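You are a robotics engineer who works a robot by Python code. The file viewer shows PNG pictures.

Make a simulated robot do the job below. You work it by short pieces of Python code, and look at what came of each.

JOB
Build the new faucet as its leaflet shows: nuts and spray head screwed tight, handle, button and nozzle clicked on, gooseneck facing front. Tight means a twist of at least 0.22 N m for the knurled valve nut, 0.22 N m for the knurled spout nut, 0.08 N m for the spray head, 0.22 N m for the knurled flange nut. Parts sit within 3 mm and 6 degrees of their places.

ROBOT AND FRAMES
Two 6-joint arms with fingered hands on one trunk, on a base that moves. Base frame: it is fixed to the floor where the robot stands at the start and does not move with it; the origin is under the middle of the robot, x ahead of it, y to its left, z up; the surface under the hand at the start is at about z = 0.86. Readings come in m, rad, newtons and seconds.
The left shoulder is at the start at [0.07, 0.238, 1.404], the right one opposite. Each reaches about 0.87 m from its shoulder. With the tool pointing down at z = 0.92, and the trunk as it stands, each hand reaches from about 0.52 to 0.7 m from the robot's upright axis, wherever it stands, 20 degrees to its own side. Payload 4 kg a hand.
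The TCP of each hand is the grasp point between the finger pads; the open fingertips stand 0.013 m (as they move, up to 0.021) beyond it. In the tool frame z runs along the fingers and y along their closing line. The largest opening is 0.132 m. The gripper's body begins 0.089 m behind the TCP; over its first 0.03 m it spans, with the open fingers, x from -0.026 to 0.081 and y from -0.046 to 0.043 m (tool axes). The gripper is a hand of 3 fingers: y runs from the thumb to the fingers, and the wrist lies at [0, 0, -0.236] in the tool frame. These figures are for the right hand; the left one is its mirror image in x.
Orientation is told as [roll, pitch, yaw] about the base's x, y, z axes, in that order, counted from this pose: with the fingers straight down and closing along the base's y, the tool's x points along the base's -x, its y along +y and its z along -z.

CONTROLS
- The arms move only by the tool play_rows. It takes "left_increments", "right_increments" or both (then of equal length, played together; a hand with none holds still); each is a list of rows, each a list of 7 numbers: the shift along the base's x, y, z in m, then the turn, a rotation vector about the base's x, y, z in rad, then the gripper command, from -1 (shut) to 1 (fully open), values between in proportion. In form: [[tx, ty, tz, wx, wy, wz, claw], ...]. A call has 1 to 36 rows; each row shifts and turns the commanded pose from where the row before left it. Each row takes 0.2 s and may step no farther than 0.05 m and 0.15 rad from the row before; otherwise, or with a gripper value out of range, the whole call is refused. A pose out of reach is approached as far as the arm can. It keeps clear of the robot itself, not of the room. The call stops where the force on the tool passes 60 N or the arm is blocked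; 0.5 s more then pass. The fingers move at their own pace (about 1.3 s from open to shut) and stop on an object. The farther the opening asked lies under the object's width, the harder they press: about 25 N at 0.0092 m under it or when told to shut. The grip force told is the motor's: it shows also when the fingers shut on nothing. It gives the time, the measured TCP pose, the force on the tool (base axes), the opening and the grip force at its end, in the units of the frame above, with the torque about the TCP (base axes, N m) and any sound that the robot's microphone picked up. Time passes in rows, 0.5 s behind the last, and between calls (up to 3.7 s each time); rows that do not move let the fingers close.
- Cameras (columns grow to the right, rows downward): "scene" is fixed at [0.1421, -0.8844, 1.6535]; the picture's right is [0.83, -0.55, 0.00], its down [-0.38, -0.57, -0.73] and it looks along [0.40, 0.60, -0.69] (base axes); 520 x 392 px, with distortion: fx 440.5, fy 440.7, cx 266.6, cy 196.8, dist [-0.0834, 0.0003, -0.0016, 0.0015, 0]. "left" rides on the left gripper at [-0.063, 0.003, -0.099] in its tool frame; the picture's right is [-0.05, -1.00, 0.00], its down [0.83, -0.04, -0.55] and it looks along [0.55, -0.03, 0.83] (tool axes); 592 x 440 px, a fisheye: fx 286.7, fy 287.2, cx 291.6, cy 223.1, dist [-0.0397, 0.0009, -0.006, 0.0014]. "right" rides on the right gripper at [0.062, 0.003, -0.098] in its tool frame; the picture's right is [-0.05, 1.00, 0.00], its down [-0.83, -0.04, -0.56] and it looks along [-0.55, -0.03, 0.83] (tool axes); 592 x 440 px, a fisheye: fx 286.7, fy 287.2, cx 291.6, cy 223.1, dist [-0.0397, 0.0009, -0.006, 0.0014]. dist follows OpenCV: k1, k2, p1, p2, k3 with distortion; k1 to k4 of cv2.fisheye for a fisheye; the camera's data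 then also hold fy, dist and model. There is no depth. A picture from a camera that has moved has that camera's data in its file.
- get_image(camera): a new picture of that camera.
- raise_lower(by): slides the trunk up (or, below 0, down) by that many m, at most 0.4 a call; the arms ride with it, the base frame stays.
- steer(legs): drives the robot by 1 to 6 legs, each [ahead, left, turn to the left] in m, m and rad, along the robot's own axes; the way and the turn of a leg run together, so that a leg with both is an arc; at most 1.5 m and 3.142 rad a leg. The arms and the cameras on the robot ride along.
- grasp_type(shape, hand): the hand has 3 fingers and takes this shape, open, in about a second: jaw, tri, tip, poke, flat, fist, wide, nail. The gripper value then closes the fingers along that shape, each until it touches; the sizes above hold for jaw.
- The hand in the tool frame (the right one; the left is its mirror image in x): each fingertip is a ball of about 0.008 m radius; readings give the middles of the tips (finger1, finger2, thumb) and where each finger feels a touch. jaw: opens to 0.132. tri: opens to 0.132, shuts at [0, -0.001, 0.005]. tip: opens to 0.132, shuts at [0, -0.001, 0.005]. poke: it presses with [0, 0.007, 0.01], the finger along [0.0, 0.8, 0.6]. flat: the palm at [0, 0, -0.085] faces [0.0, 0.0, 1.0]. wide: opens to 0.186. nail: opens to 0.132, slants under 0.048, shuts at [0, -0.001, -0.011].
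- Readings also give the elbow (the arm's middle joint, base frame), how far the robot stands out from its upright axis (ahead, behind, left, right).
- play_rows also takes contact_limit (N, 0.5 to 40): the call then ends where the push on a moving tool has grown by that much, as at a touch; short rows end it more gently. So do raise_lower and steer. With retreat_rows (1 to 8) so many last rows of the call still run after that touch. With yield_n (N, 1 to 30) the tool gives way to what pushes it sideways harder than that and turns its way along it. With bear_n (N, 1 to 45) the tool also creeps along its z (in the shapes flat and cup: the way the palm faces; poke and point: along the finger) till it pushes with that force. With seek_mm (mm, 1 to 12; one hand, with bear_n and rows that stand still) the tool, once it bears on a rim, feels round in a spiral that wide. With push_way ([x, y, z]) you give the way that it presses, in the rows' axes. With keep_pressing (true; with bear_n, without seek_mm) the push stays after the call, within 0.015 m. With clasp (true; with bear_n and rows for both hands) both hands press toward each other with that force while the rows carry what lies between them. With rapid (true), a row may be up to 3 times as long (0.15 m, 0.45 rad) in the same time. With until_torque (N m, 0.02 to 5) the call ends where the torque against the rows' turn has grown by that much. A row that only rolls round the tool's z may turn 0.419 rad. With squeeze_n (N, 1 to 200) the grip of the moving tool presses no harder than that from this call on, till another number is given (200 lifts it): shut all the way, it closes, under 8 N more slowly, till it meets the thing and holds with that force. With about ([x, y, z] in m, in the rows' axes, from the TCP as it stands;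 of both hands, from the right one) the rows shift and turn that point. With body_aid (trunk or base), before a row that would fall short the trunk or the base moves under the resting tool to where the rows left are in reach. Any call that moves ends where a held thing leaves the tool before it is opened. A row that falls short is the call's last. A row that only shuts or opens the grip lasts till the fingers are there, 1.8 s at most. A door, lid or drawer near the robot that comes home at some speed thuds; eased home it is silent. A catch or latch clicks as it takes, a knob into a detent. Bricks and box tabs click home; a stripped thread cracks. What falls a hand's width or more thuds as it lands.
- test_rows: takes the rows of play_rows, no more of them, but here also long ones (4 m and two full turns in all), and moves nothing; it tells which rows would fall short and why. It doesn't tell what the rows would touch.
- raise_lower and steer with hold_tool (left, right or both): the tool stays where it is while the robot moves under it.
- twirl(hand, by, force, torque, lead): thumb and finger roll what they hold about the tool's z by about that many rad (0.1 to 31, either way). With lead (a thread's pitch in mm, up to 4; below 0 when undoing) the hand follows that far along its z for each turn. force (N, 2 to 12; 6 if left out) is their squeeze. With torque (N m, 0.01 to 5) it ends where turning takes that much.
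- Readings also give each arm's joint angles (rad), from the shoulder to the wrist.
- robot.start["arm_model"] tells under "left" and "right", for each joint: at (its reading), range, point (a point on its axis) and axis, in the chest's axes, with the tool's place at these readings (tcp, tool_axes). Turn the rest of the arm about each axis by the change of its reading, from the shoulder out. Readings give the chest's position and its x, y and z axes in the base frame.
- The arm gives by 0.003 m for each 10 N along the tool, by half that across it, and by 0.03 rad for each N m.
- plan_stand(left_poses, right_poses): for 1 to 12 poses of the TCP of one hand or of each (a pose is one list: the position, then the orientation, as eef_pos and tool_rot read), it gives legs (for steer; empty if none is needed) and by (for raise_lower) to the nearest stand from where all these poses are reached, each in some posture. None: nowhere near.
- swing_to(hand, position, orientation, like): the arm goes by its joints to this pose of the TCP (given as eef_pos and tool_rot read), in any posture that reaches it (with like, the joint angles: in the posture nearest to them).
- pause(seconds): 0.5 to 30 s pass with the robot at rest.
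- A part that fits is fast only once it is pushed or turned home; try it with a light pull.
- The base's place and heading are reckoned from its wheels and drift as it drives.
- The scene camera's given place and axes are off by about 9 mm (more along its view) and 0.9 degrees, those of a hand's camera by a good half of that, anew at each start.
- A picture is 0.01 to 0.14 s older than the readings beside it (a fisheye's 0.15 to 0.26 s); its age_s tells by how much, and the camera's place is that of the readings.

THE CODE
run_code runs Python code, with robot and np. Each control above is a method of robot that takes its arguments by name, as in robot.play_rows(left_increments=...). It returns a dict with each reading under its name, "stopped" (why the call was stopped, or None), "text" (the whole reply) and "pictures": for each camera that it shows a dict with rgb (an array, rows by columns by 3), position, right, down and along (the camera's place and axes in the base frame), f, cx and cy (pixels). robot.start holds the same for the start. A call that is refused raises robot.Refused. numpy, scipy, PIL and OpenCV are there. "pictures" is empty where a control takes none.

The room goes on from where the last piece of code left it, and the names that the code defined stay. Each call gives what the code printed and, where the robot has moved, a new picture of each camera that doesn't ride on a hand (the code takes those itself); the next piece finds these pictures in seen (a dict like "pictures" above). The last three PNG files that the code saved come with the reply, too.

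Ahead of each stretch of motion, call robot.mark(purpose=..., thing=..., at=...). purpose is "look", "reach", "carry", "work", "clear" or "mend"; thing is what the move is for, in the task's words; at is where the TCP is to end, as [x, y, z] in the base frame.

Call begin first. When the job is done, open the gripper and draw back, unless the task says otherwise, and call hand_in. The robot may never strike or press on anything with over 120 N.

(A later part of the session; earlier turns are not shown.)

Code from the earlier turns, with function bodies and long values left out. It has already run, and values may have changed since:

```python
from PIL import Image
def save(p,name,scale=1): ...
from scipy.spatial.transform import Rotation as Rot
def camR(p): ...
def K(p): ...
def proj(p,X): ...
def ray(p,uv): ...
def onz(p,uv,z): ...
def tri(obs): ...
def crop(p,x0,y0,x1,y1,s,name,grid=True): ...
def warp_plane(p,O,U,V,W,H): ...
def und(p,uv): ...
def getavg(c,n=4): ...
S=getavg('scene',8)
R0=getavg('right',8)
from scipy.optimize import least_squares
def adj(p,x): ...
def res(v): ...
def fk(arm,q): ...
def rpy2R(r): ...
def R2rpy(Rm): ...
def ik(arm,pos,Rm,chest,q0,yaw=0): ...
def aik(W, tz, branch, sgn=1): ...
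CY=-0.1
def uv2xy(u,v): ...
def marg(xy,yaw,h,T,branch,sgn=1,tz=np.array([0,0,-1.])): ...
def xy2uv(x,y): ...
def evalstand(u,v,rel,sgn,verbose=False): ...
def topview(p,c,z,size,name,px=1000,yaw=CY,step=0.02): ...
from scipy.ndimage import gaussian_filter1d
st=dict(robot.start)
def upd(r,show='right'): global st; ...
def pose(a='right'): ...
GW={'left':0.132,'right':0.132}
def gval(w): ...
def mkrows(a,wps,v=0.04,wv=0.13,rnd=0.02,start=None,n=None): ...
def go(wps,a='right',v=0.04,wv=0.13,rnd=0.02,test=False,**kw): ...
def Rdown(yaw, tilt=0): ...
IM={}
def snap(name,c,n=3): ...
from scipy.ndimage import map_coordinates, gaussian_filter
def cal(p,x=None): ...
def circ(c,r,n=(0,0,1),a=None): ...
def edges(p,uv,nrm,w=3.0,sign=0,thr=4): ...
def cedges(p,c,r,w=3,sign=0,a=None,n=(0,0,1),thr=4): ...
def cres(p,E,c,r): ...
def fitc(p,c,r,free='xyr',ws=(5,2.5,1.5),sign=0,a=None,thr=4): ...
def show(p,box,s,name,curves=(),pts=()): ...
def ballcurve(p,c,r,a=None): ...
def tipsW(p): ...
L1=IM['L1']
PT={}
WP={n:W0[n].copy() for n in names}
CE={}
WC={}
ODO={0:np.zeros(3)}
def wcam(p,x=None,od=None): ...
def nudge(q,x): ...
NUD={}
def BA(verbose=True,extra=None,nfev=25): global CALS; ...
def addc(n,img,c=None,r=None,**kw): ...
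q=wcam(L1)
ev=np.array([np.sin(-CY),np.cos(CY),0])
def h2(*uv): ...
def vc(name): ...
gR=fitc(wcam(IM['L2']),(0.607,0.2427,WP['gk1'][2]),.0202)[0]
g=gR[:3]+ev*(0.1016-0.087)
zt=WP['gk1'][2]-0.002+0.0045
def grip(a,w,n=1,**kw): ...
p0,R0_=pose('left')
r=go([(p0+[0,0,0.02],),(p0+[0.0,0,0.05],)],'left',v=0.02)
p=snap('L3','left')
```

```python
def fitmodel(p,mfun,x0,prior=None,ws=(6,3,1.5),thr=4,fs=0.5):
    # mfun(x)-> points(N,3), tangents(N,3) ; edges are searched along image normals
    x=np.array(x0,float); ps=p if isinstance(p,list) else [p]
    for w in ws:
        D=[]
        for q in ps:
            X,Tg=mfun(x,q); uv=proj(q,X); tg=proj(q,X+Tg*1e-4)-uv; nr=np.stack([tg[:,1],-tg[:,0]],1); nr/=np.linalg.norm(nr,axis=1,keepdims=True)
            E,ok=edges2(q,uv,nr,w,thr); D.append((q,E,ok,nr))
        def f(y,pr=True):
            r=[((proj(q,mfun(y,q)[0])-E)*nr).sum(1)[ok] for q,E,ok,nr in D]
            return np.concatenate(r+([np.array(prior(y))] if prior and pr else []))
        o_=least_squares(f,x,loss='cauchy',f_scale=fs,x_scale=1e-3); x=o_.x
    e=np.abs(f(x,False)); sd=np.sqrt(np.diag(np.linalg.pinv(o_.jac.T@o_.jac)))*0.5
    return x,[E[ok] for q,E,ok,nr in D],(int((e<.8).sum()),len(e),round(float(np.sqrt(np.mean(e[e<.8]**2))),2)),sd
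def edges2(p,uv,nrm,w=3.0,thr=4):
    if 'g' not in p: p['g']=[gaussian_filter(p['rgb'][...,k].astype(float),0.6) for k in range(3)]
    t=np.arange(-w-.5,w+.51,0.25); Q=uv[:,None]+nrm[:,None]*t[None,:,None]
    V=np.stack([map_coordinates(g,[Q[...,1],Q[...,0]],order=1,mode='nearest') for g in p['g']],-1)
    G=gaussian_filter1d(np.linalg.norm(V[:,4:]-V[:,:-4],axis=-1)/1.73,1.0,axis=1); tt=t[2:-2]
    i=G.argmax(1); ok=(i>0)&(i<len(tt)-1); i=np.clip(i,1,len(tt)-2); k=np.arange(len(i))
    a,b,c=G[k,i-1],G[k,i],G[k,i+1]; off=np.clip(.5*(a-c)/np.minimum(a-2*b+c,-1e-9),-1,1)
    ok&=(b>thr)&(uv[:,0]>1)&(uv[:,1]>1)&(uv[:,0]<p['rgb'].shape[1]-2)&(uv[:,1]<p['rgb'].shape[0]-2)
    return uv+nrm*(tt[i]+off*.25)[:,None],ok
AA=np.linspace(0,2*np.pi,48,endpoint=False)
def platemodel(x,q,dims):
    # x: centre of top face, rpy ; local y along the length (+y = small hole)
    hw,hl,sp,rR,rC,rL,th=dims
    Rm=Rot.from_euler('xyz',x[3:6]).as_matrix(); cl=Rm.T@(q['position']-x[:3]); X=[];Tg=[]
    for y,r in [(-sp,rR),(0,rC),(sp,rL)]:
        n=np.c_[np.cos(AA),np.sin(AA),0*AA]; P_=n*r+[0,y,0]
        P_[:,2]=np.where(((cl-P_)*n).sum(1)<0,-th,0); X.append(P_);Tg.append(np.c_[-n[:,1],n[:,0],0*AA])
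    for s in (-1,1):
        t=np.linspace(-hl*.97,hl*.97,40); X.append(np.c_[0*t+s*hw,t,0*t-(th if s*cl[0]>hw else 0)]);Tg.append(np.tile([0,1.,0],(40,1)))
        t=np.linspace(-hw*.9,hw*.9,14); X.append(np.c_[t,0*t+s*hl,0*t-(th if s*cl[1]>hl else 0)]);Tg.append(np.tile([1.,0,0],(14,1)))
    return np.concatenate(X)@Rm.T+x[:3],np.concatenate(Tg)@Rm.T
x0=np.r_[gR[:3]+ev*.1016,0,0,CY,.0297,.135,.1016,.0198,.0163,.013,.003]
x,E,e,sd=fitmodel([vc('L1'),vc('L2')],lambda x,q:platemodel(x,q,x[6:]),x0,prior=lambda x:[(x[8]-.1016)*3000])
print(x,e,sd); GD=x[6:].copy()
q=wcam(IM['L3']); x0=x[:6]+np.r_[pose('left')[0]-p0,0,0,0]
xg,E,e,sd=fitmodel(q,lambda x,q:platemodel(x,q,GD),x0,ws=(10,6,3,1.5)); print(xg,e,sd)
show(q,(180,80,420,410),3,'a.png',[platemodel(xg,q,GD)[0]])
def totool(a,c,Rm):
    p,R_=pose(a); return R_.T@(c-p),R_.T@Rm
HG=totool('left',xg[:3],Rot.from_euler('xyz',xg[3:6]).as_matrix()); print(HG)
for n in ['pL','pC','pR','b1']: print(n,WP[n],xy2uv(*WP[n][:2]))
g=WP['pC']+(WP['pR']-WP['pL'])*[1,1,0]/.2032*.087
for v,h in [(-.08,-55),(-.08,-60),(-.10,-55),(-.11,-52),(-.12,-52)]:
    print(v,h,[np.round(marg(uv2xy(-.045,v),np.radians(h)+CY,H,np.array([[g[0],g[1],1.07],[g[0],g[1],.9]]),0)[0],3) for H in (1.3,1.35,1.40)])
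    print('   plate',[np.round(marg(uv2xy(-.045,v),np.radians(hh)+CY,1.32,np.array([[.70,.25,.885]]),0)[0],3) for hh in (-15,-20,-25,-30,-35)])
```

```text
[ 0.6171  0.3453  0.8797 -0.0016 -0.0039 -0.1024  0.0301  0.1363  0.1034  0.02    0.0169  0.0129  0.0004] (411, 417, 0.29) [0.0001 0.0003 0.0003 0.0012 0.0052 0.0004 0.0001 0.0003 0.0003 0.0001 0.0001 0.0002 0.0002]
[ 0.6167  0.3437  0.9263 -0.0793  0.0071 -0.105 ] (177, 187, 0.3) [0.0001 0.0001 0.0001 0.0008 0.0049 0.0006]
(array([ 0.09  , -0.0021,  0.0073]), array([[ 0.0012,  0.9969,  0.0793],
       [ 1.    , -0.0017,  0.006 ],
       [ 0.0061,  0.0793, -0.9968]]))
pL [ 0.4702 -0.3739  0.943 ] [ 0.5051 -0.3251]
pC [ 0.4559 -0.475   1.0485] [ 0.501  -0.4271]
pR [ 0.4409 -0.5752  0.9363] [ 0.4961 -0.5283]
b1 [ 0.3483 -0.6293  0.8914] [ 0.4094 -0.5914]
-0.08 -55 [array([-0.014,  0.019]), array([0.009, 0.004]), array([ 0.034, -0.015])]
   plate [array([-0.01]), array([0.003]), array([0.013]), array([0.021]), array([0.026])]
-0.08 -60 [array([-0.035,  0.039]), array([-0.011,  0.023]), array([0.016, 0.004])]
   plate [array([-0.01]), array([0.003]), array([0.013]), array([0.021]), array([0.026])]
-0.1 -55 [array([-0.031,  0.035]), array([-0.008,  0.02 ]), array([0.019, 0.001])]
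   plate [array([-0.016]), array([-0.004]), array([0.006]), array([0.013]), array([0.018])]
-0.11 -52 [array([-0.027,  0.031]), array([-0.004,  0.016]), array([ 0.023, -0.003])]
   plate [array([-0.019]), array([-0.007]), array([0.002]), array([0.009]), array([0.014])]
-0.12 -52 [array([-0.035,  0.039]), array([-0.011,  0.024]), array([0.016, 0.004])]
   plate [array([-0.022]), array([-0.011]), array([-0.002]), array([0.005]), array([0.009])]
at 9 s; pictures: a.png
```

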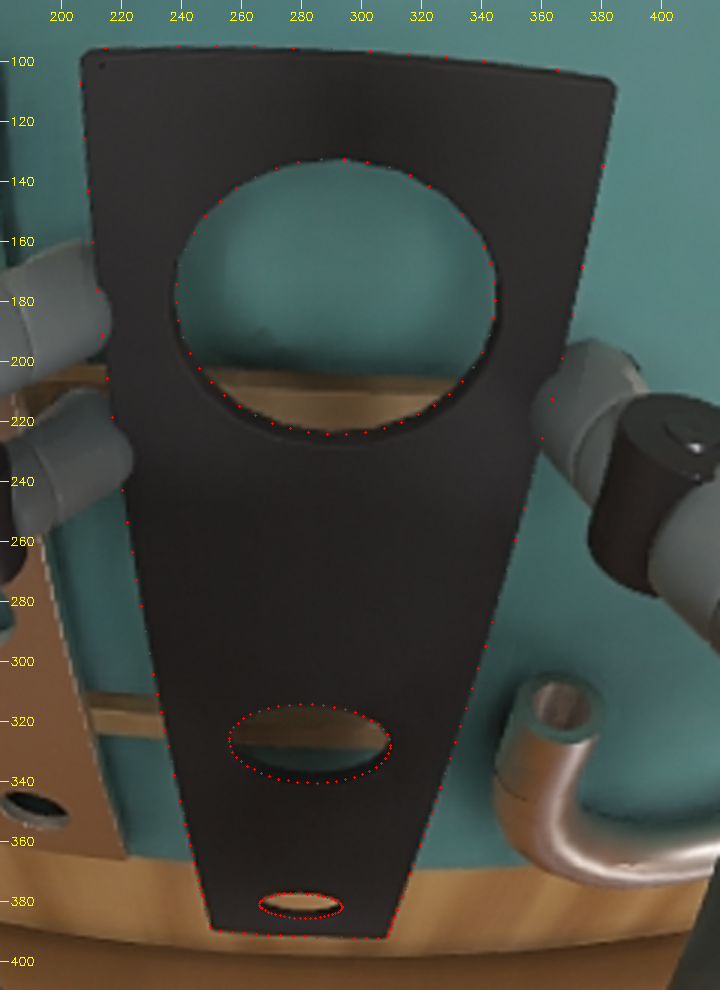

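```python
def leg_to(x,y,h,cur=None):
    cx,cy,chd=cur if cur is not None else st['robot x, y, heading']
    th=h-chd; d=Rot.from_euler('z',-chd).as_matrix()[:2,:2]@np.array([x-cx,y-cy])
    M=np.eye(2) if abs(th)<1e-6 else np.array([[np.sin(th),-(1-np.cos(th))],[1-np.cos(th),np.sin(th)]])/th
    return [float(t) for t in np.r_[np.linalg.solve(M,d),th]]
def Rz(a): return Rot.from_euler('z',a).as_matrix()
BY=float(np.arctan2(*(WP['pR']-WP['pL'])[[0,1]]*[1,-1])); print('base yaw',BY)
Q=np.r_[uv2xy(-.045,-.085),np.radians(-57)+CY]
def place_pose(H,c,Rm):
    Rt=Rm@H[1].T; return np.array(c)-Rt@H[0],Rt
tp,tR=place_pose(HG,np.r_[WP['pC'][:2],1.085],Rz(BY)); print(tp,R2rpy(tR))
cur=np.array(st['robot x, y, heading']); D=Rz(cur[2]-Q[2])
pre=D@(tp-np.r_[Q[:2],0])+np.r_[cur[:2],0]; print(pre,R2rpy(D@tR))
p0,R0_=pose('left')
r=go([(p0+[0,0,0.04],),(pre,D@tR)],'left',v=0.03,wv=0.11)
l1=leg_to(Q[0],Q[1],-0.2); l2=[0,0,float(Q[2]+0.2)]; print(l1,l2)
if not r['stopped']:
    r=upd(robot.steer(legs=[l1,l2]),'left'); print(st['robot x, y, heading'],Q)
    ODO[1]=np.zeros(3); p=snap('L4','left');p['stand']=1; save(p,'a.png',2)
```

```text
base yaw -0.1445609401234852
[ 0.4448 -0.5647  1.0851] [ 0.006   0.0794 -1.7166]
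[0.6542 0.2233 1.0851] [ 0.006   0.0794 -0.6228]
l t11.5 stop: None pos [0.6532 0.2245 1.084 ] rpy [ 0.016  0.08  -0.62 ] F [0.1, 0.2, -1.4] M [-0.05, -0.01, 0.0] w 0.0545 g 24.6 chest 1.403
   left_touch : [[-0.0123, 0.0317, 0.0046], [0.0113, 0.0306, 0.0043], [0.0001, -0.0298, 0.0045]]
   left joints allow a turn about the tool's z of : [3.84, -1.92]
[-0.03981679403249447, -0.08795928119488873, -0.199] [0, 0, -0.894837673636768]
l t15.4 stop: None pos [ 0.4316 -0.5788  1.0843] rpy [ 0.009  0.077 -1.755] F [0.5, -0.1, -0.9] M [-0.1, 0.0, -0.03] w 0.0542 g 24.7 chest 1.403
   left_touch : [[-0.0121, 0.0309, 0.0053], [0.0106, 0.0311, 0.0051], [-0.0005, -0.0286, 0.0037]]
[-0.0529, -0.0822, -1.133] [-0.0533 -0.0801 -1.0948]
at 15 s; pictures: scene, a.png
```

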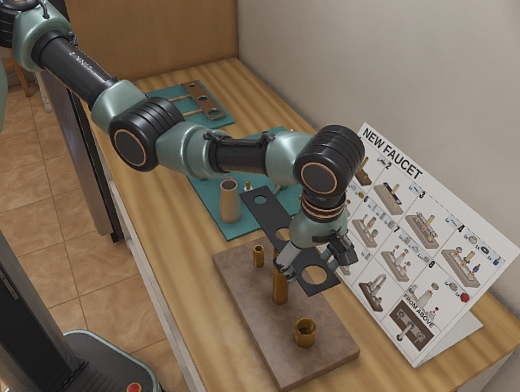

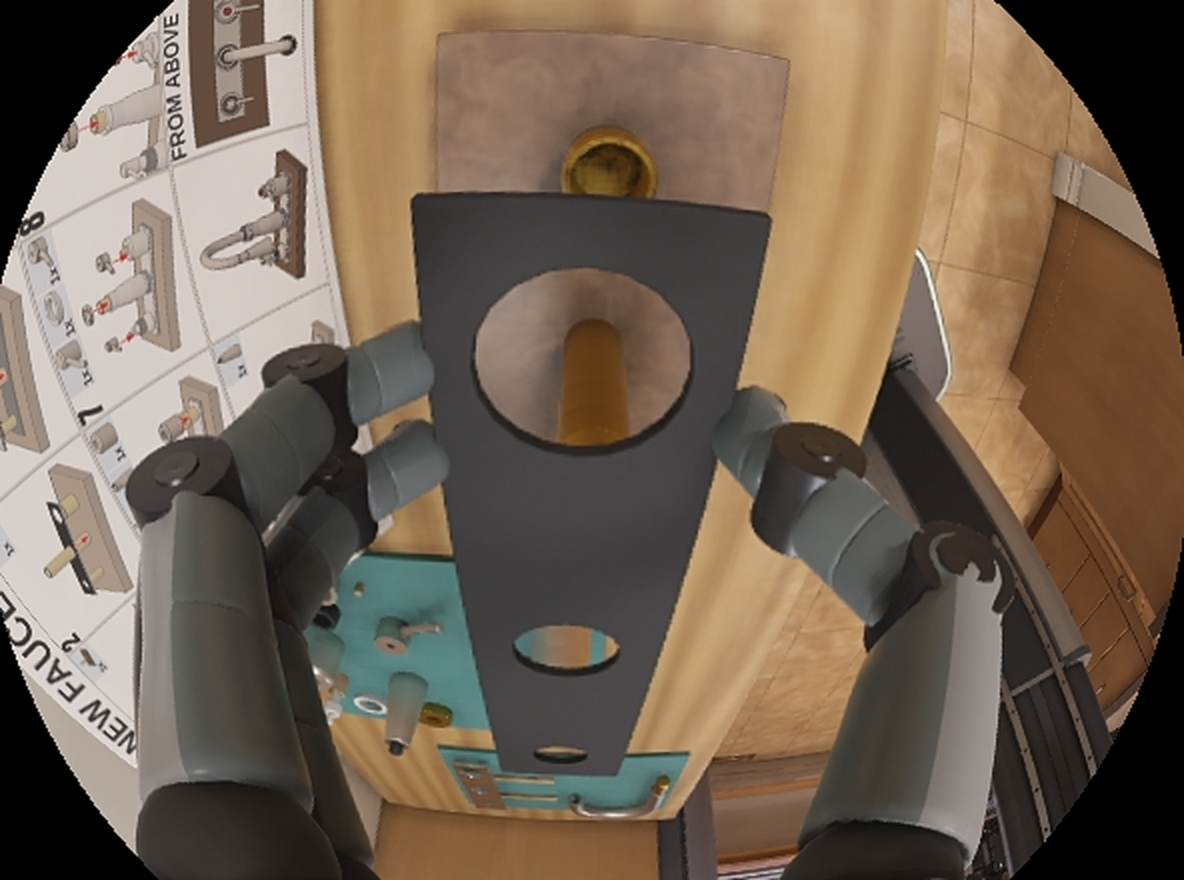

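```python
L4=IM['L4']
crop(L4,205,5,405,230,5,'a.png'); crop(L4,150,265,360,420,6,'b.png')
q=wcam(L4)
TLw,_=tri([(cal(S),(364.5,122)),(cal(R0),(339,366.5))]); BLw,_=tri([(cal(S),(300,226.5)),(cal(R0),(337.5,223))])
BRw=onz(cal(S),(415,367.5),BLw[2]); print(TLw,BLw,BRw)
Image.fromarray(warp_plane(q,TLw,BRw-BLw,BLw-TLw,1400,1100)).save('c.png')
```

```text
[ 0.7824 -0.3313  1.1233] [ 0.6365 -0.3121  0.8581] [ 0.591  -0.7334  0.8581]
at 15 s; pictures: a.png, b.png, c.png
```

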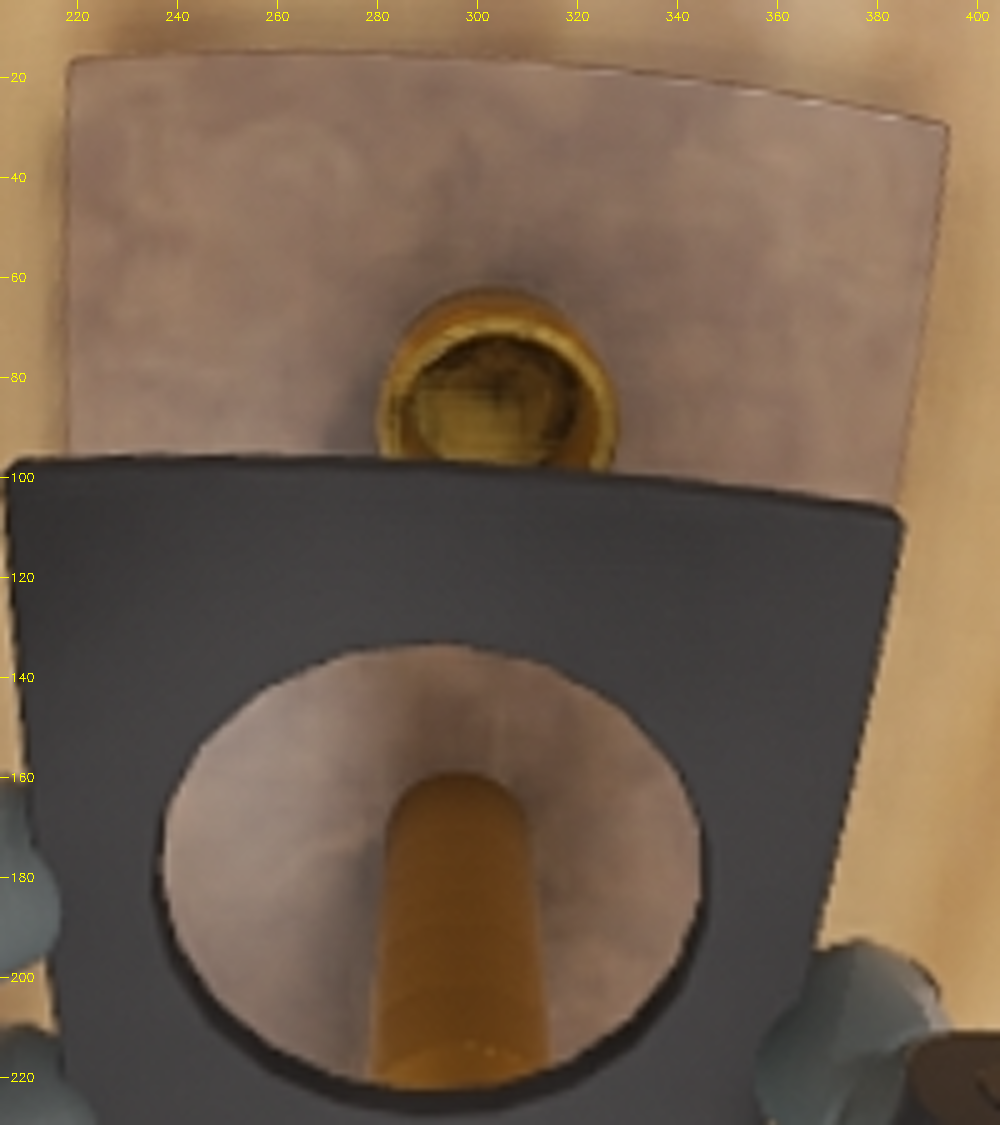

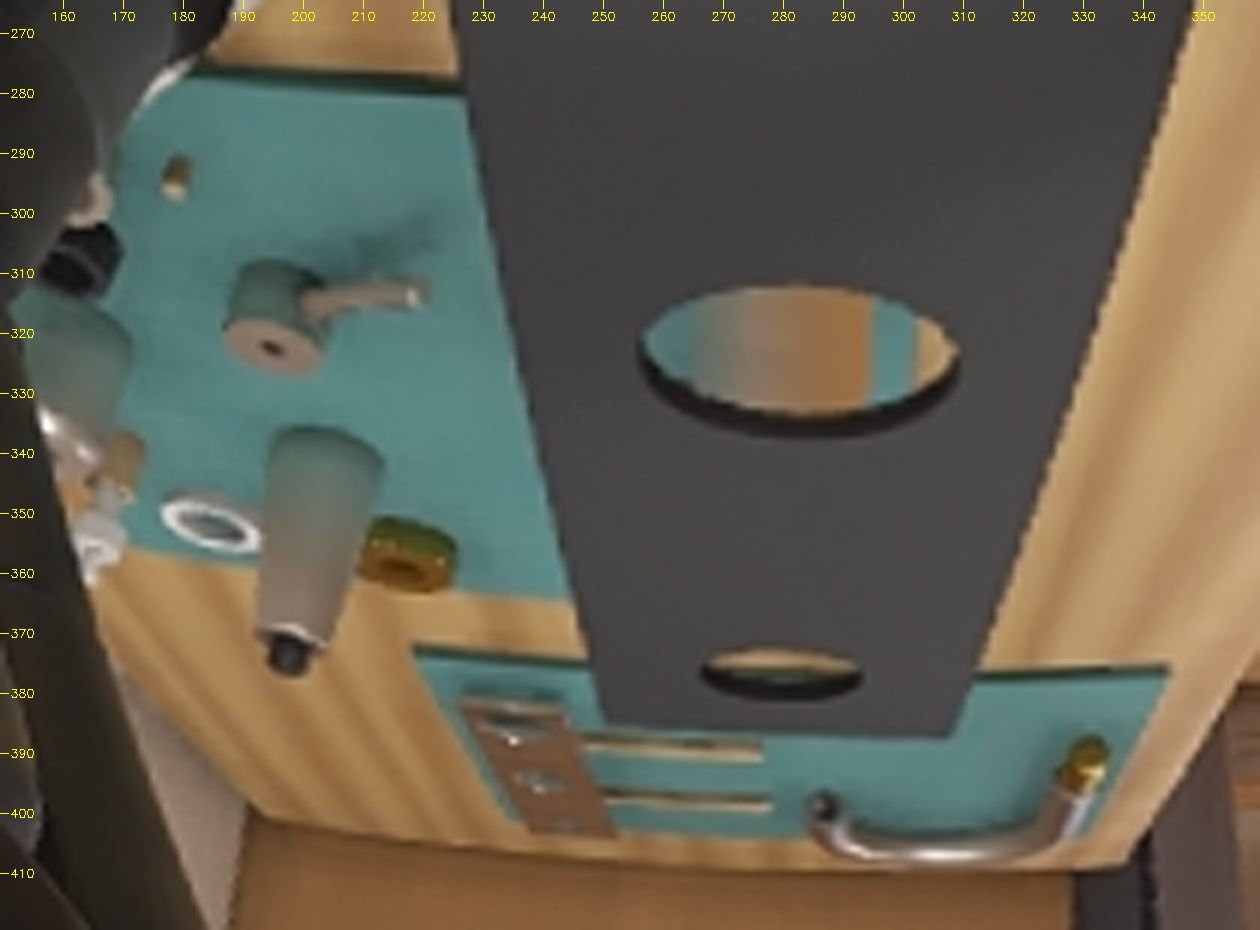

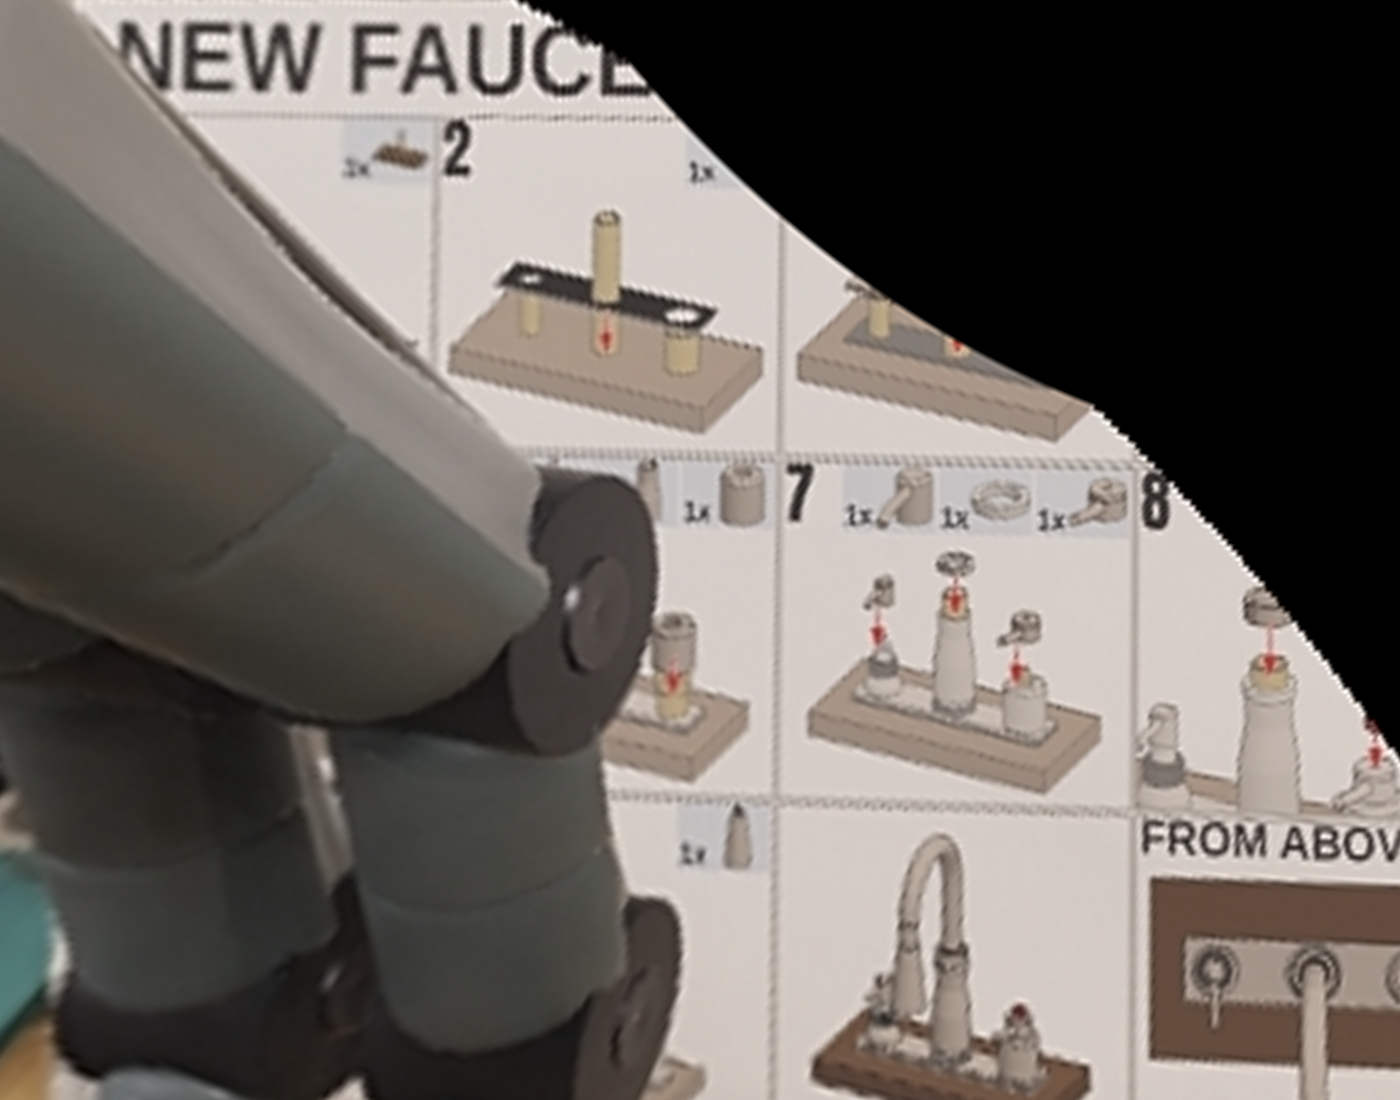

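```python
for n,uv in dict(b4=(218.3,16.7),b1=(394.3,29.8),peg2=(178.3,296.3),handle=(194.8,322.5),handletip=(218.5,313.7),spray=(197.3,375),vnut=(216.7,359),mat2B=(218.5,374),mat2A=(344.3,377),pl1=(226.3,381.7),pl2=(242.8,382.7),pR=(304.3,90.5)).items(): PT[n]['L4']=np.array(uv)
def ex(wp,wc):
    return list(((wp['pL']+wp['pR'])/2-wp['pC'])[:2]/.0003)
BA(extra=ex)
for n in ['pL','pC','pR','b1','b2','b4','matA','gk1']: print(n,WP[n])
print(np.linalg.norm((WP['pL']-WP['pR'])[:2])/2)
def w2o(X,s):
    od=ODO[s]; c0=np.array([0.5,-0.3,0]); return (np.array(X)-c0-np.r_[od[:2],0])@Rz(od[2])+c0
def o2w(X,s):
    od=ODO[s]; c0=np.array([0.5,-0.3,0]); return (np.array(X)-c0)@Rz(od[2]).T+c0+np.r_[od[:2],0]
def cylsides(q,c,r,z0,z1,n=12,r1=None):
    d=q['position'][:2]-np.array(c[:2]); D=np.linalg.norm(d); a0=np.arctan2(d[1],d[0]); X=[]
    zz=np.linspace(z0,z1,n); rr=np.linspace(r,r if r1 is None else r1,n)
    rc=r+((r if r1 is None else r1)-r)*(q['position'][2]-z0)/(z1-z0)
    for s in (-1,1):
        a=a0+s*np.arccos(np.clip(rc/D,-1,1)); X.append(np.c_[c[0]+rr*np.cos(a),c[1]+rr*np.sin(a),zz])
    Tg=[np.tile((x[-1]-x[0])/np.linalg.norm(x[-1]-x[0]),(n,1)) for x in X]
    return np.concatenate(X),np.concatenate(Tg)
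def arc(q,c,r,a0=-np.pi,a1=np.pi,n=24):
    # angles counted from the direction toward the camera
    d=q['position'][:2]-np.array(c[:2]); a=np.arctan2(d[1],d[0])+np.linspace(a0,a1,n,endpoint=(a1-a0)<6.2)
    return np.c_[c[0]+r*np.cos(a),c[1]+r*np.sin(a),0*a+c[2]],np.c_[-np.sin(a),np.cos(a),0*a]
def cat(*L): return np.concatenate([l[0] for l in L]),np.concatenate([l[1] for l in L])
q=cal(L4); zb=WP['b1'][2]; c=w2o(WP['pC'],1)
mC=lambda x,q: cat(cylsides(q,x,x[2],zb+.005,zb+.075),arc(q,[x[0],x[1],zb],x[2],-1.2,1.2))
x,E,e,sd=fitmodel(q,mC,[c[0],c[1],.0145],ws=(3,2,1.5),thr=2); print('C',c,x,e,sd)
cR=w2o(WP['pR'],1); print(cR,fitc(q,cR,.018,a=np.linspace(-np.pi-.4,0.2,40),ws=(2,1.5))[::2])
def inhand_plate(q,H,dims,a='left',ws=(8,4,2,1.5)):
    p,R_=pose(a); x0=np.r_[p+R_@H[0],Rot.from_matrix(R_@H[1]).as_euler('xyz')]
    xg,E,e,sd=fitmodel(q,lambda x,q:platemodel(x,q,dims),x0,ws=ws); print('plate',xg,e,sd)
    return totool(a,xg[:3],Rot.from_euler('xyz',xg[3:6]).as_matrix()),xg
xx,E,e,sd=fitmodel([vc('L1'),vc('L2')],lambda x,q:platemodel(x,q,np.r_[x[6:],.003]),np.r_[0.6171,0.3453,0.881,0,0,-.1024,GD[:6]],ws=(2,1.5)); print(xx,e)
GD=np.r_[xx[6:],.003]
HG,xg=inhand_plate(q,HG,GD); print(HG)
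show(q,(180,10,420,410),3,'a.png',[platemodel(xg,q,GD)[0],mC(x,q)[0],circ(cR,.018),circ([x[0],x[1],WP['pC'][2]],x[2])])
```

```text
cost 37.15756702502488 327
S [ -2.1856  -3.2623   7.0216   5.5913  -7.5556 -10.1375] 
L [-0.2625  0.7181  4.8864 -2.4848  6.0484 -0.9721] [0.6284 0.8439 1.1225 2.1784 2.6653 2.841 ] 
R [ -4.772   -1.2827 -14.4821   0.1048   0.1064  -2.7898] [1.1283 1.1929 1.5194 3.4139 2.7713 3.0691]
{}
dR [0.6979 0.2361 0.8834 0.0204] ['L1', 'L0']
{1: array([0.01  , 0.0217, 0.0394]), 0: array([0., 0., 0.])}
pL [ 0.4703 -0.3746  0.9436]
pC [ 0.4556 -0.4752  1.0497]
pR [ 0.4409 -0.5757  0.9376]
b1 [ 0.348  -0.6305  0.8922]
b2 [ 0.3968 -0.2962  0.8921]
b4 [ 0.514  -0.6548  0.8922]
matA [ 0.4581 -0.258   0.8686]
gk1 [0.6327 0.2067 0.8804]
0.1016160137165729
C [ 0.4379 -0.4947  1.0497] [ 0.4379 -0.4951  0.0154] (43, 45, 0.3) [0.0001 0.0003 0.0002]
[ 0.4192 -0.5945  0.9376] (array([ 0.4191, -0.5949,  0.9376,  0.0165]), (38, 0.24))
[ 0.6172  0.3453  0.8801 -0.0028 -0.0017 -0.1019  0.0299  0.1365  0.1035  0.0204  0.0175  0.0148] (370, 393, 0.33)
plate [ 0.4478 -0.4881  1.08   -0.029  -0.0003 -0.1795] (180, 183, 0.31) [0.0001 0.0001 0.0001 0.001  0.0053 0.0006]
(array([ 0.0915, -0.0008,  0.0113]), array([[ 0.0047,  0.9944,  0.1058],
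       [ 0.9999, -0.0056,  0.0085],
       [ 0.0091,  0.1057, -0.9944]]))
at 15 s; pictures: a.png
```

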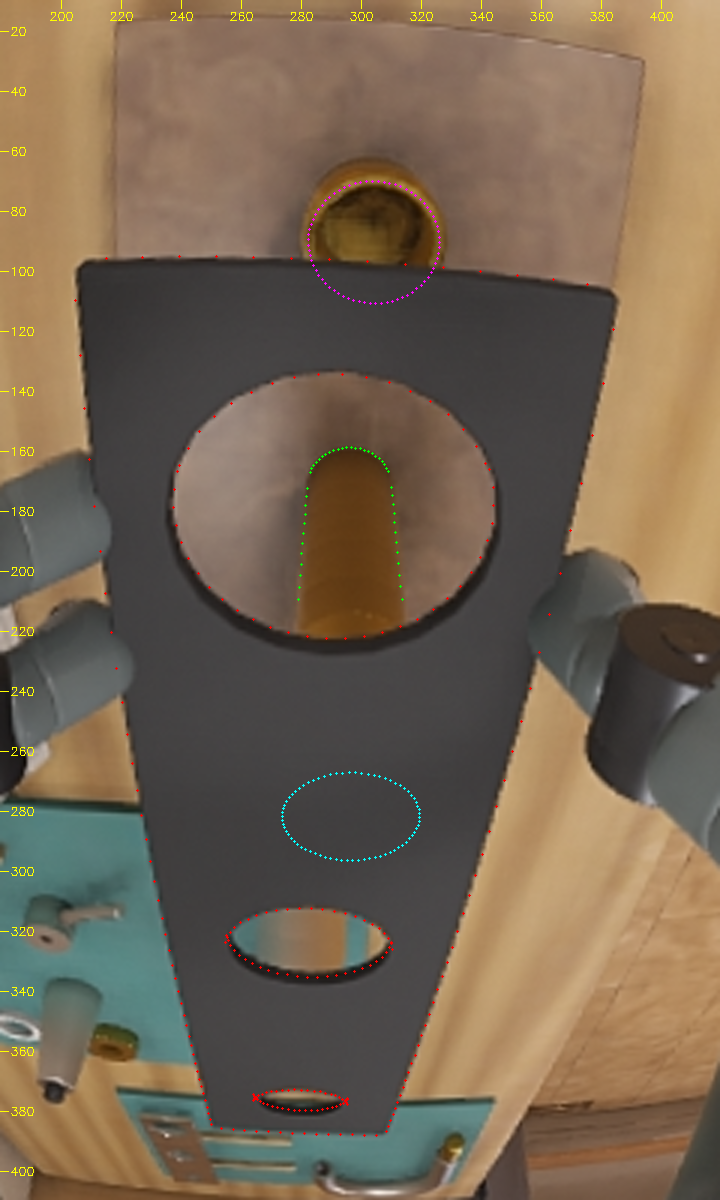

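```python
C1=np.array([0.4379,-0.4951]); Y1=-0.185
tp,tR=place_pose(HG,np.r_[C1,1.0585],Rz(Y1)); print(tp,R2rpy(tR))
r=go([(tp,tR)],'left',v=0.012,contact_limit=3)
p=snap('L5','left');p['stand']=1; q=cal(p)
HG,xg=inhand_plate(q,HG,GD,ws=(4,2,1.5))
show(q,(230,270,340,400),8,'a.png',[platemodel(xg,q,GD)[0],circ(np.r_[C1,WP['pC'][2]],.0154)]); save(p,'b.png',1.5)
```

```text
[ 0.4212 -0.5858  1.0601] [ 0.0086  0.106  -1.7605]
l t17.3 stop: None pos [ 0.4233 -0.5845  1.0593] rpy [ 0.012  0.106 -1.764] F [-0.3, 0.1, -1.0] M [-0.02, 0.02, 0.01] w 0.0542 g 24.6 chest 1.403
   left_touch : [[-0.0118, 0.0311, 0.0049], [0.0113, 0.0313, 0.0045], [-0.0003, -0.0287, 0.0036]]
   left joints allow a turn about the tool's z of : [3.84, -1.92]
plate [ 0.4395 -0.4957  1.0591 -0.0023 -0.0027 -0.1898] (172, 179, 0.29) [0.0001 0.0001 0.0001 0.0009 0.0049 0.0005]
at 17 s; pictures: scene, a.png, b.png
```

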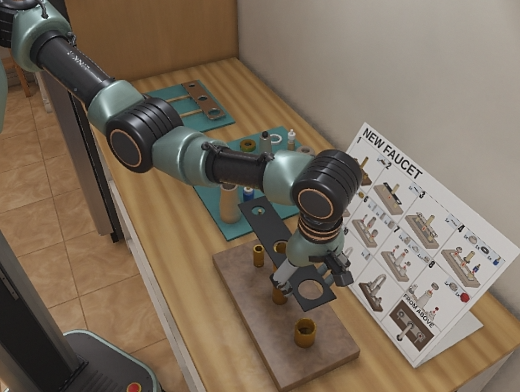

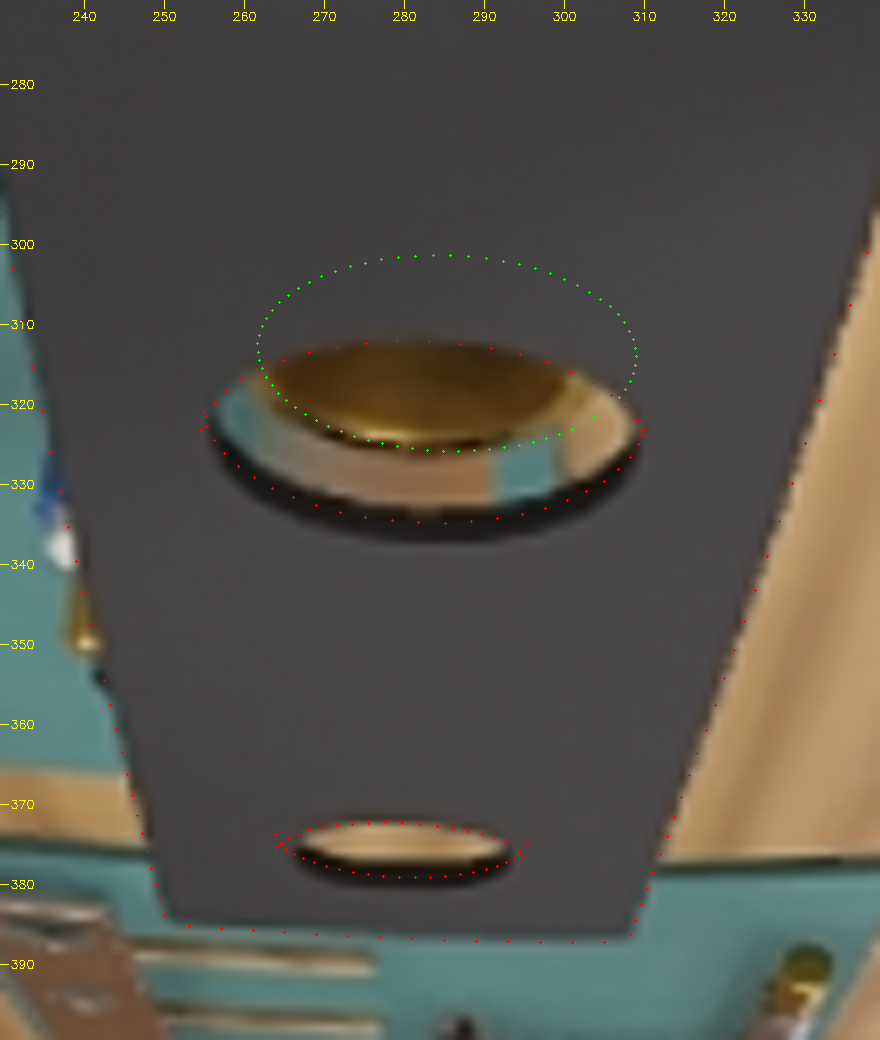

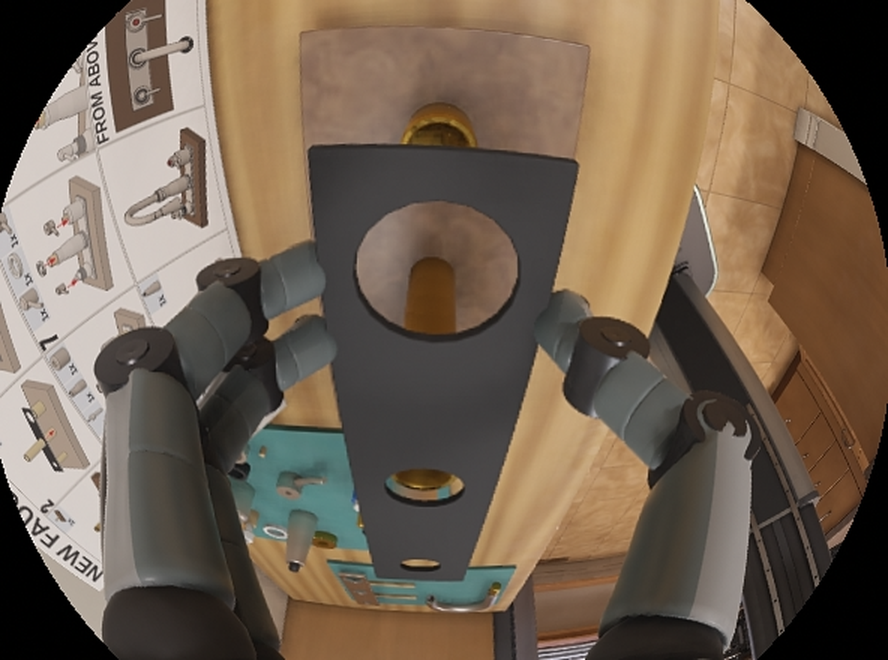

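```python
def rel(d,a='right',v=0.01,rot=None,w=None,**kw):
    p,R_=pose(a); return go([(p+np.array(d),R_ if rot is None else Rot.from_rotvec(rot).as_matrix()@R_,w)],a,v=v,**kw)
r=rel([0,0,-0.022],'left',v=0.005,contact_limit=2.5)
if not r['stopped']:
    r=upd(robot.raise_lower(by=-0.082,contact_limit=4),'left')
p=snap('L6','left');p['stand']=1; q=cal(p)
HG,xg=inhand_plate(q,HG,GD,ws=(4,2,1.5))
show(q,(170,70,420,410),3,'a.png',[platemodel(xg,q,GD)[0],circ(w2o(WP['pR'],1),.0193),circ(w2o(WP['pL'],1),.011)])
```

```text
l t18.8 stop: None pos [ 0.4242 -0.5834  1.0393] rpy [ 0.012  0.106 -1.762] F [0.5, -0.7, -0.1] M [-0.07, 0.01, -0.03] w 0.0542 g 25.3 chest 1.403
   left_touch : [[-0.012, 0.0312, 0.0052], [0.0112, 0.0306, 0.0053], [0.0004, -0.0288, 0.0047]]
   left joints allow a turn about the tool's z of : [3.84, -1.92]
l t24.6 stop: None pos [ 0.4233 -0.5827  0.9567] rpy [ 0.012  0.106 -1.764] F [-1.1, 0.7, -1.4] M [-0.05, 0.0, 0.02] w 0.0542 g 24.9 chest 1.322
   left_touch : [[-0.0116, 0.0305, 0.0043], [0.0111, 0.0315, 0.0054], [-0.0001, -0.0293, 0.0042]]
plate [ 0.4405 -0.4936  0.9542 -0.0085 -0.0118 -0.1906] (152, 170, 0.31) [0.0001 0.0001 0.0001 0.0013 0.0064 0.0006]
at 25 s; pictures: scene, a.png
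```

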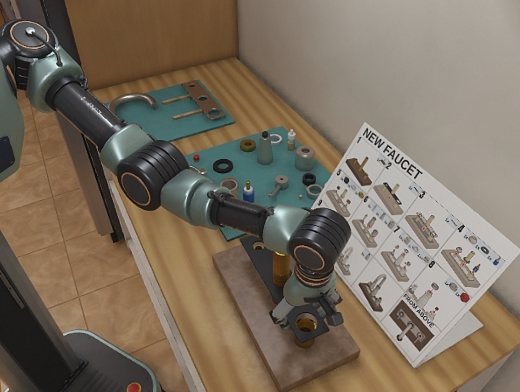

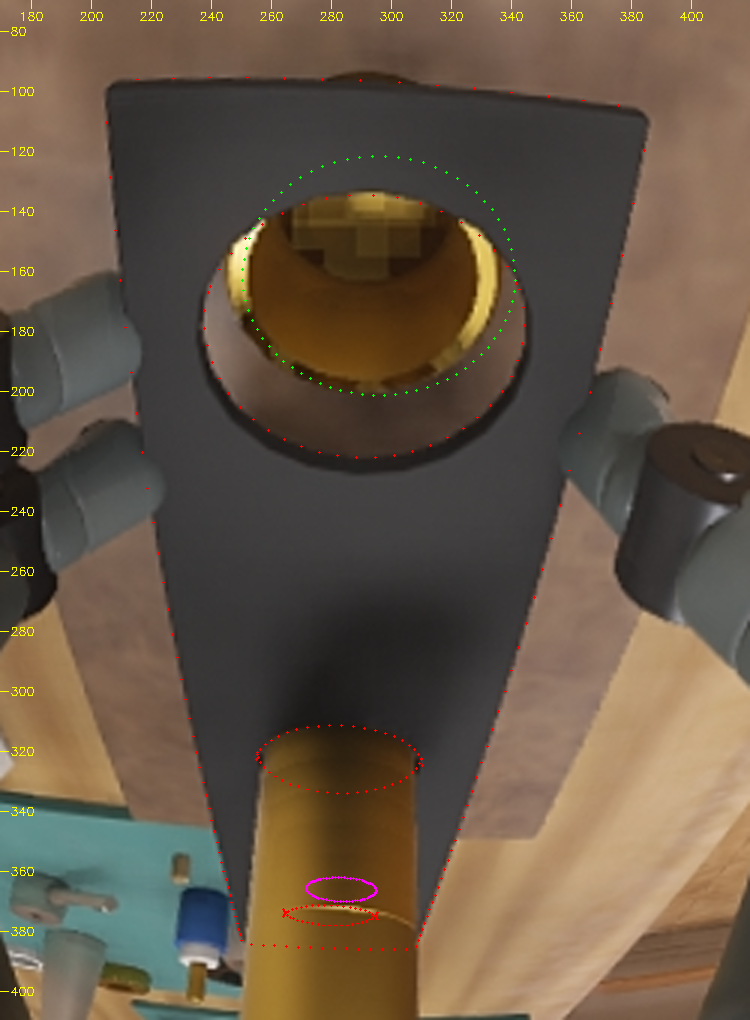

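```python
r=rel([0,0,-0.056],'left',v=0.005,contact_limit=3)
p=snap('L7','left');p['stand']=1; save(p,'a.png',1.5)
```

```text
l t27.6 stop: stopped in row 13 (left hand): the force on the tool changed by as much as was asked; the commanded pose now lies on the row's line, as far along as the tool got pos [ 0.4244 -0.5846  0.9084] rpy [ 0.014  0.106 -1.761] F [0.0, 0.8, 0.3] M [-0.06, -0.01, -0.01] w 0.054 g 25.5 chest 1.322
   left_touch : [[-0.0115, 0.0309, 0.0048], [0.0109, 0.0302, 0.0052], [0.0002, -0.0302, 0.004]]
   left joints allow a turn about the tool's z of : [4.014, -1.92]
   stopped in row 13 (left hand) : the force on the tool changed by as much as was asked; the commanded pose now lies on the row's line, as far along as the tool got
at 28 s; pictures: scene, a.png
```

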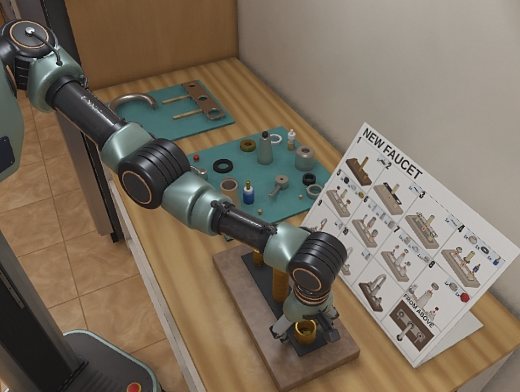

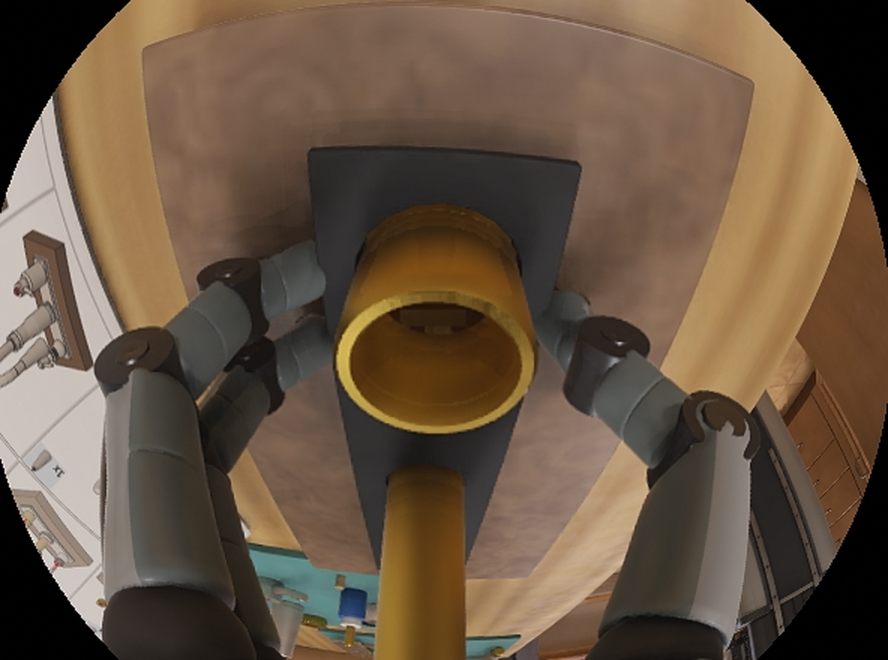

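```python
p0,R0_=pose('left')
robot.mark(purpose='clear',thing='gasket',at=list(p0+[0,0,0.18]))
grip('left',0.072)
r=upd(robot.raise_lower(by=0.07),'left')
p=snap('L8','left');p['stand']=1; save(p,'a.png',1.5)
# pose for the plate, as seen from the robot after the turn
Q2=np.r_[Q[:2],Q[2]+0.506]
gp=WC['dR'][:3]+ev*(0.1016-0.089); print(gp)
cur=np.array(st['robot x, y, heading']); D=Rz(cur[2]-Q2[2])
pre=D@(np.r_[gp[:2],1.085]-np.r_[Q2[:2],0])+np.r_[cur[:2],0]; print(pre,R2rpy(D@Rdown(-np.pi/2+CY)))
print(marg(cur[:2],cur[2],1.39,pre[None],0))
```

```text
l t28.8 stop: None pos [ 0.4228 -0.5848  0.9084] rpy [ 0.014  0.108 -1.763] F [0.1, -0.2, 1.8] M [-0.05, -0.05, 0.02] w 0.0726 g 0.1 chest 1.322
   left_mean force : [-0.02, 0.48, 0.89]
   left_touch : [[-0.0166, 0.0479, 0.0149], None, None]
   right_mean force : [-0.15, 0.11, -0.12]
   left joints allow a turn about the tool's z of : [4.014, -1.92]
l t30.2 stop: None pos [ 0.4226 -0.5841  0.978 ] rpy [ 0.011  0.108 -1.762] F [-0.2, 0.3, -0.7] M [0.0, 0.01, -0.02] w 0.0719 g 0.1 chest 1.393
[0.6991 0.2486 0.8834]
[ 0.7611 -0.1896  1.085 ] [ 0.     0.    -2.214]
(array([0.0462]), array([[0.5426, 1.0683, 0.9928, 1.7795]]), array([[ 0.4939, -0.026 ,  1.2738]]))
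at 30 s; pictures: scene, a.png
```

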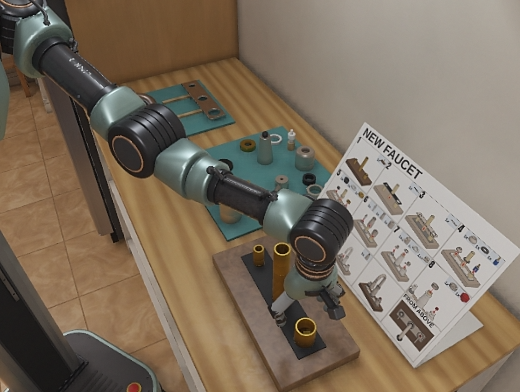

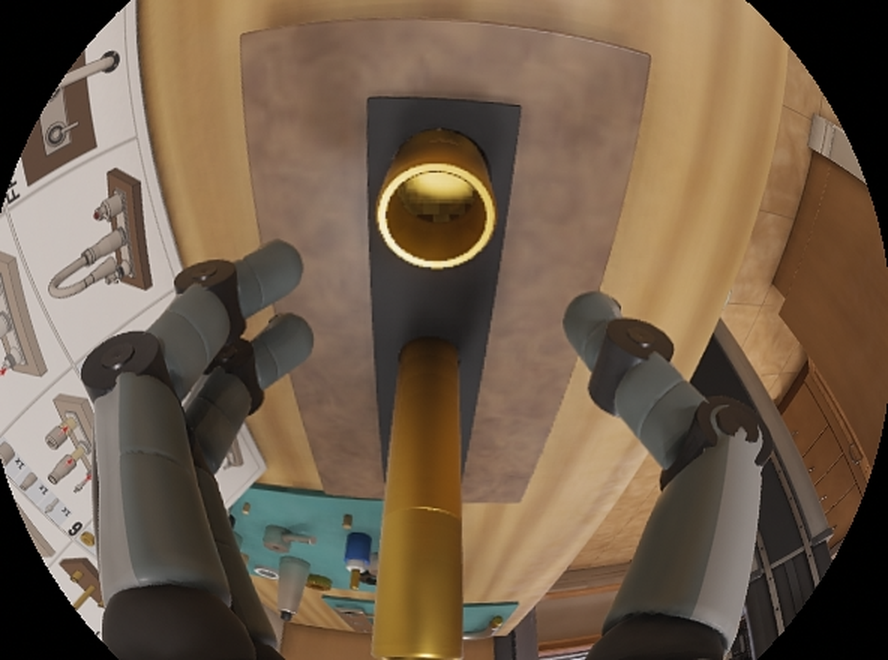

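```python
Rp=rpy2R([0,0.245,-np.pi/2+CY]); gp=WC['dR'][:3]+ev*(0.1016-0.026)
Rq=rpy2R([0,0.30,-np.pi/2+BY]); gq=WP['pC']-Rz(BY)[:,1]*0.026
for h in (-46,-50,-53,-57):
    print(h,[np.round(marg(Q[:2],np.radians(h)+CY,H,np.array([[gq[0],gq[1],1.075],[gq[0],gq[1],.91]]),0,1,Rq[:,2])[0],3) for H in (1.3,1.35,1.40,1.45,1.49)])
for h in (-22,-28,-34):
    print(h,[np.round(marg(Q[:2],np.radians(h)+CY,H,np.array([[gp[0],gp[1],.96],[gp[0],gp[1],.886]]),0,1,Rp[:,2])[0],3) for H in (1.26,1.3,1.35,1.40)])
robot.mark(purpose='reach',thing='deck plate',at=[gp[0],gp[1],0.886])
p0,R0_=pose('left')
r=go([(p0+[0,0,0.105],Rdown(-1.76))],'left')
r=upd(robot.steer(legs=[[0,0,0.48]]),'left'); print(st['robot x, y, heading'])
```

```text
-46 [array([-0.006, -0.022]), array([-0.003, -0.036]), array([-0.008, -0.054]), array([-0.018, -0.074]), array([-0.028, -0.093])]
-50 [array([-0.041, -0.005]), array([-0.018, -0.02 ]), array([ 0.009, -0.038]), array([-0.001, -0.059]), array([-0.012, -0.078])]
-53 [array([-0.058,  0.008]), array([-0.036, -0.007]), array([-0.008, -0.026]), array([ 0.011, -0.047]), array([ 0.   , -0.067])]
-57 [array([-0.077,  0.015]), array([-0.054,  0.009]), array([-0.027, -0.01 ]), array([ 0.005, -0.032]), array([ 0.017, -0.052])]
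-22 [array([0.033, 0.019]), array([0.027, 0.009]), array([ 0.016, -0.008]), array([ 0.001, -0.028])]
-28 [array([0.044, 0.03 ]), array([0.038, 0.019]), array([0.026, 0.003]), array([ 0.011, -0.018])]
-34 [array([0.007, 0.034]), array([0.019, 0.027]), array([0.034, 0.01 ]), array([ 0.018, -0.011])]
l t31.5 stop: None pos [ 0.4219 -0.5835  1.0826] rpy [-0.001  0.002 -1.76 ] F [0.2, 0.3, -0.2] M [0.03, 0.0, 0.0] w 0.0719 g 0.2 chest 1.391
   left joints allow a turn about the tool's z of : [3.84, -1.92]
l t33.4 stop: None pos [ 0.603  -0.3024  1.0828] rpy [-0.001  0.002 -1.267] F [-0.3, 0.3, 0.1] M [0.02, -0.01, 0.02] w 0.0719 g 0.0 chest 1.391
[-0.0502, -0.0823, -0.643]
at 33 s; pictures: scene
```

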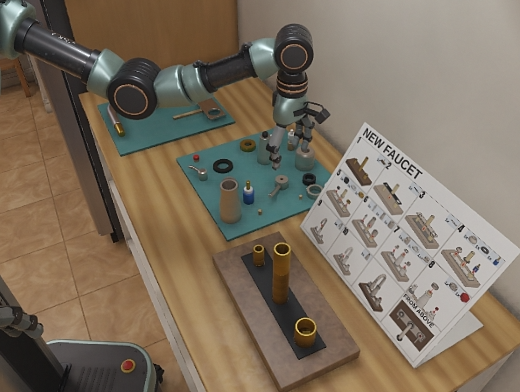

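```python
ODO[2]=np.array([0.008,0.016,0.029])
p=snap('L9','left');p['stand']=2; save(p,'b.png',2)
q=cal(p)
print('pred',{n:proj(q,w2o(WP[n],2)).round(0) for n in ['peg1','peg2','handle','cart','button','matA','b3']})
```

```text
pred {'peg1': array([304., 168.]), 'peg2': array([207., 123.]), 'handle': array([197., 185.]), 'cart': array([284., 235.]), 'button': array([254., 322.]), 'matA': array([395., 178.]), 'b3': array([347., 100.])}
at 33 s; pictures: b.png
```

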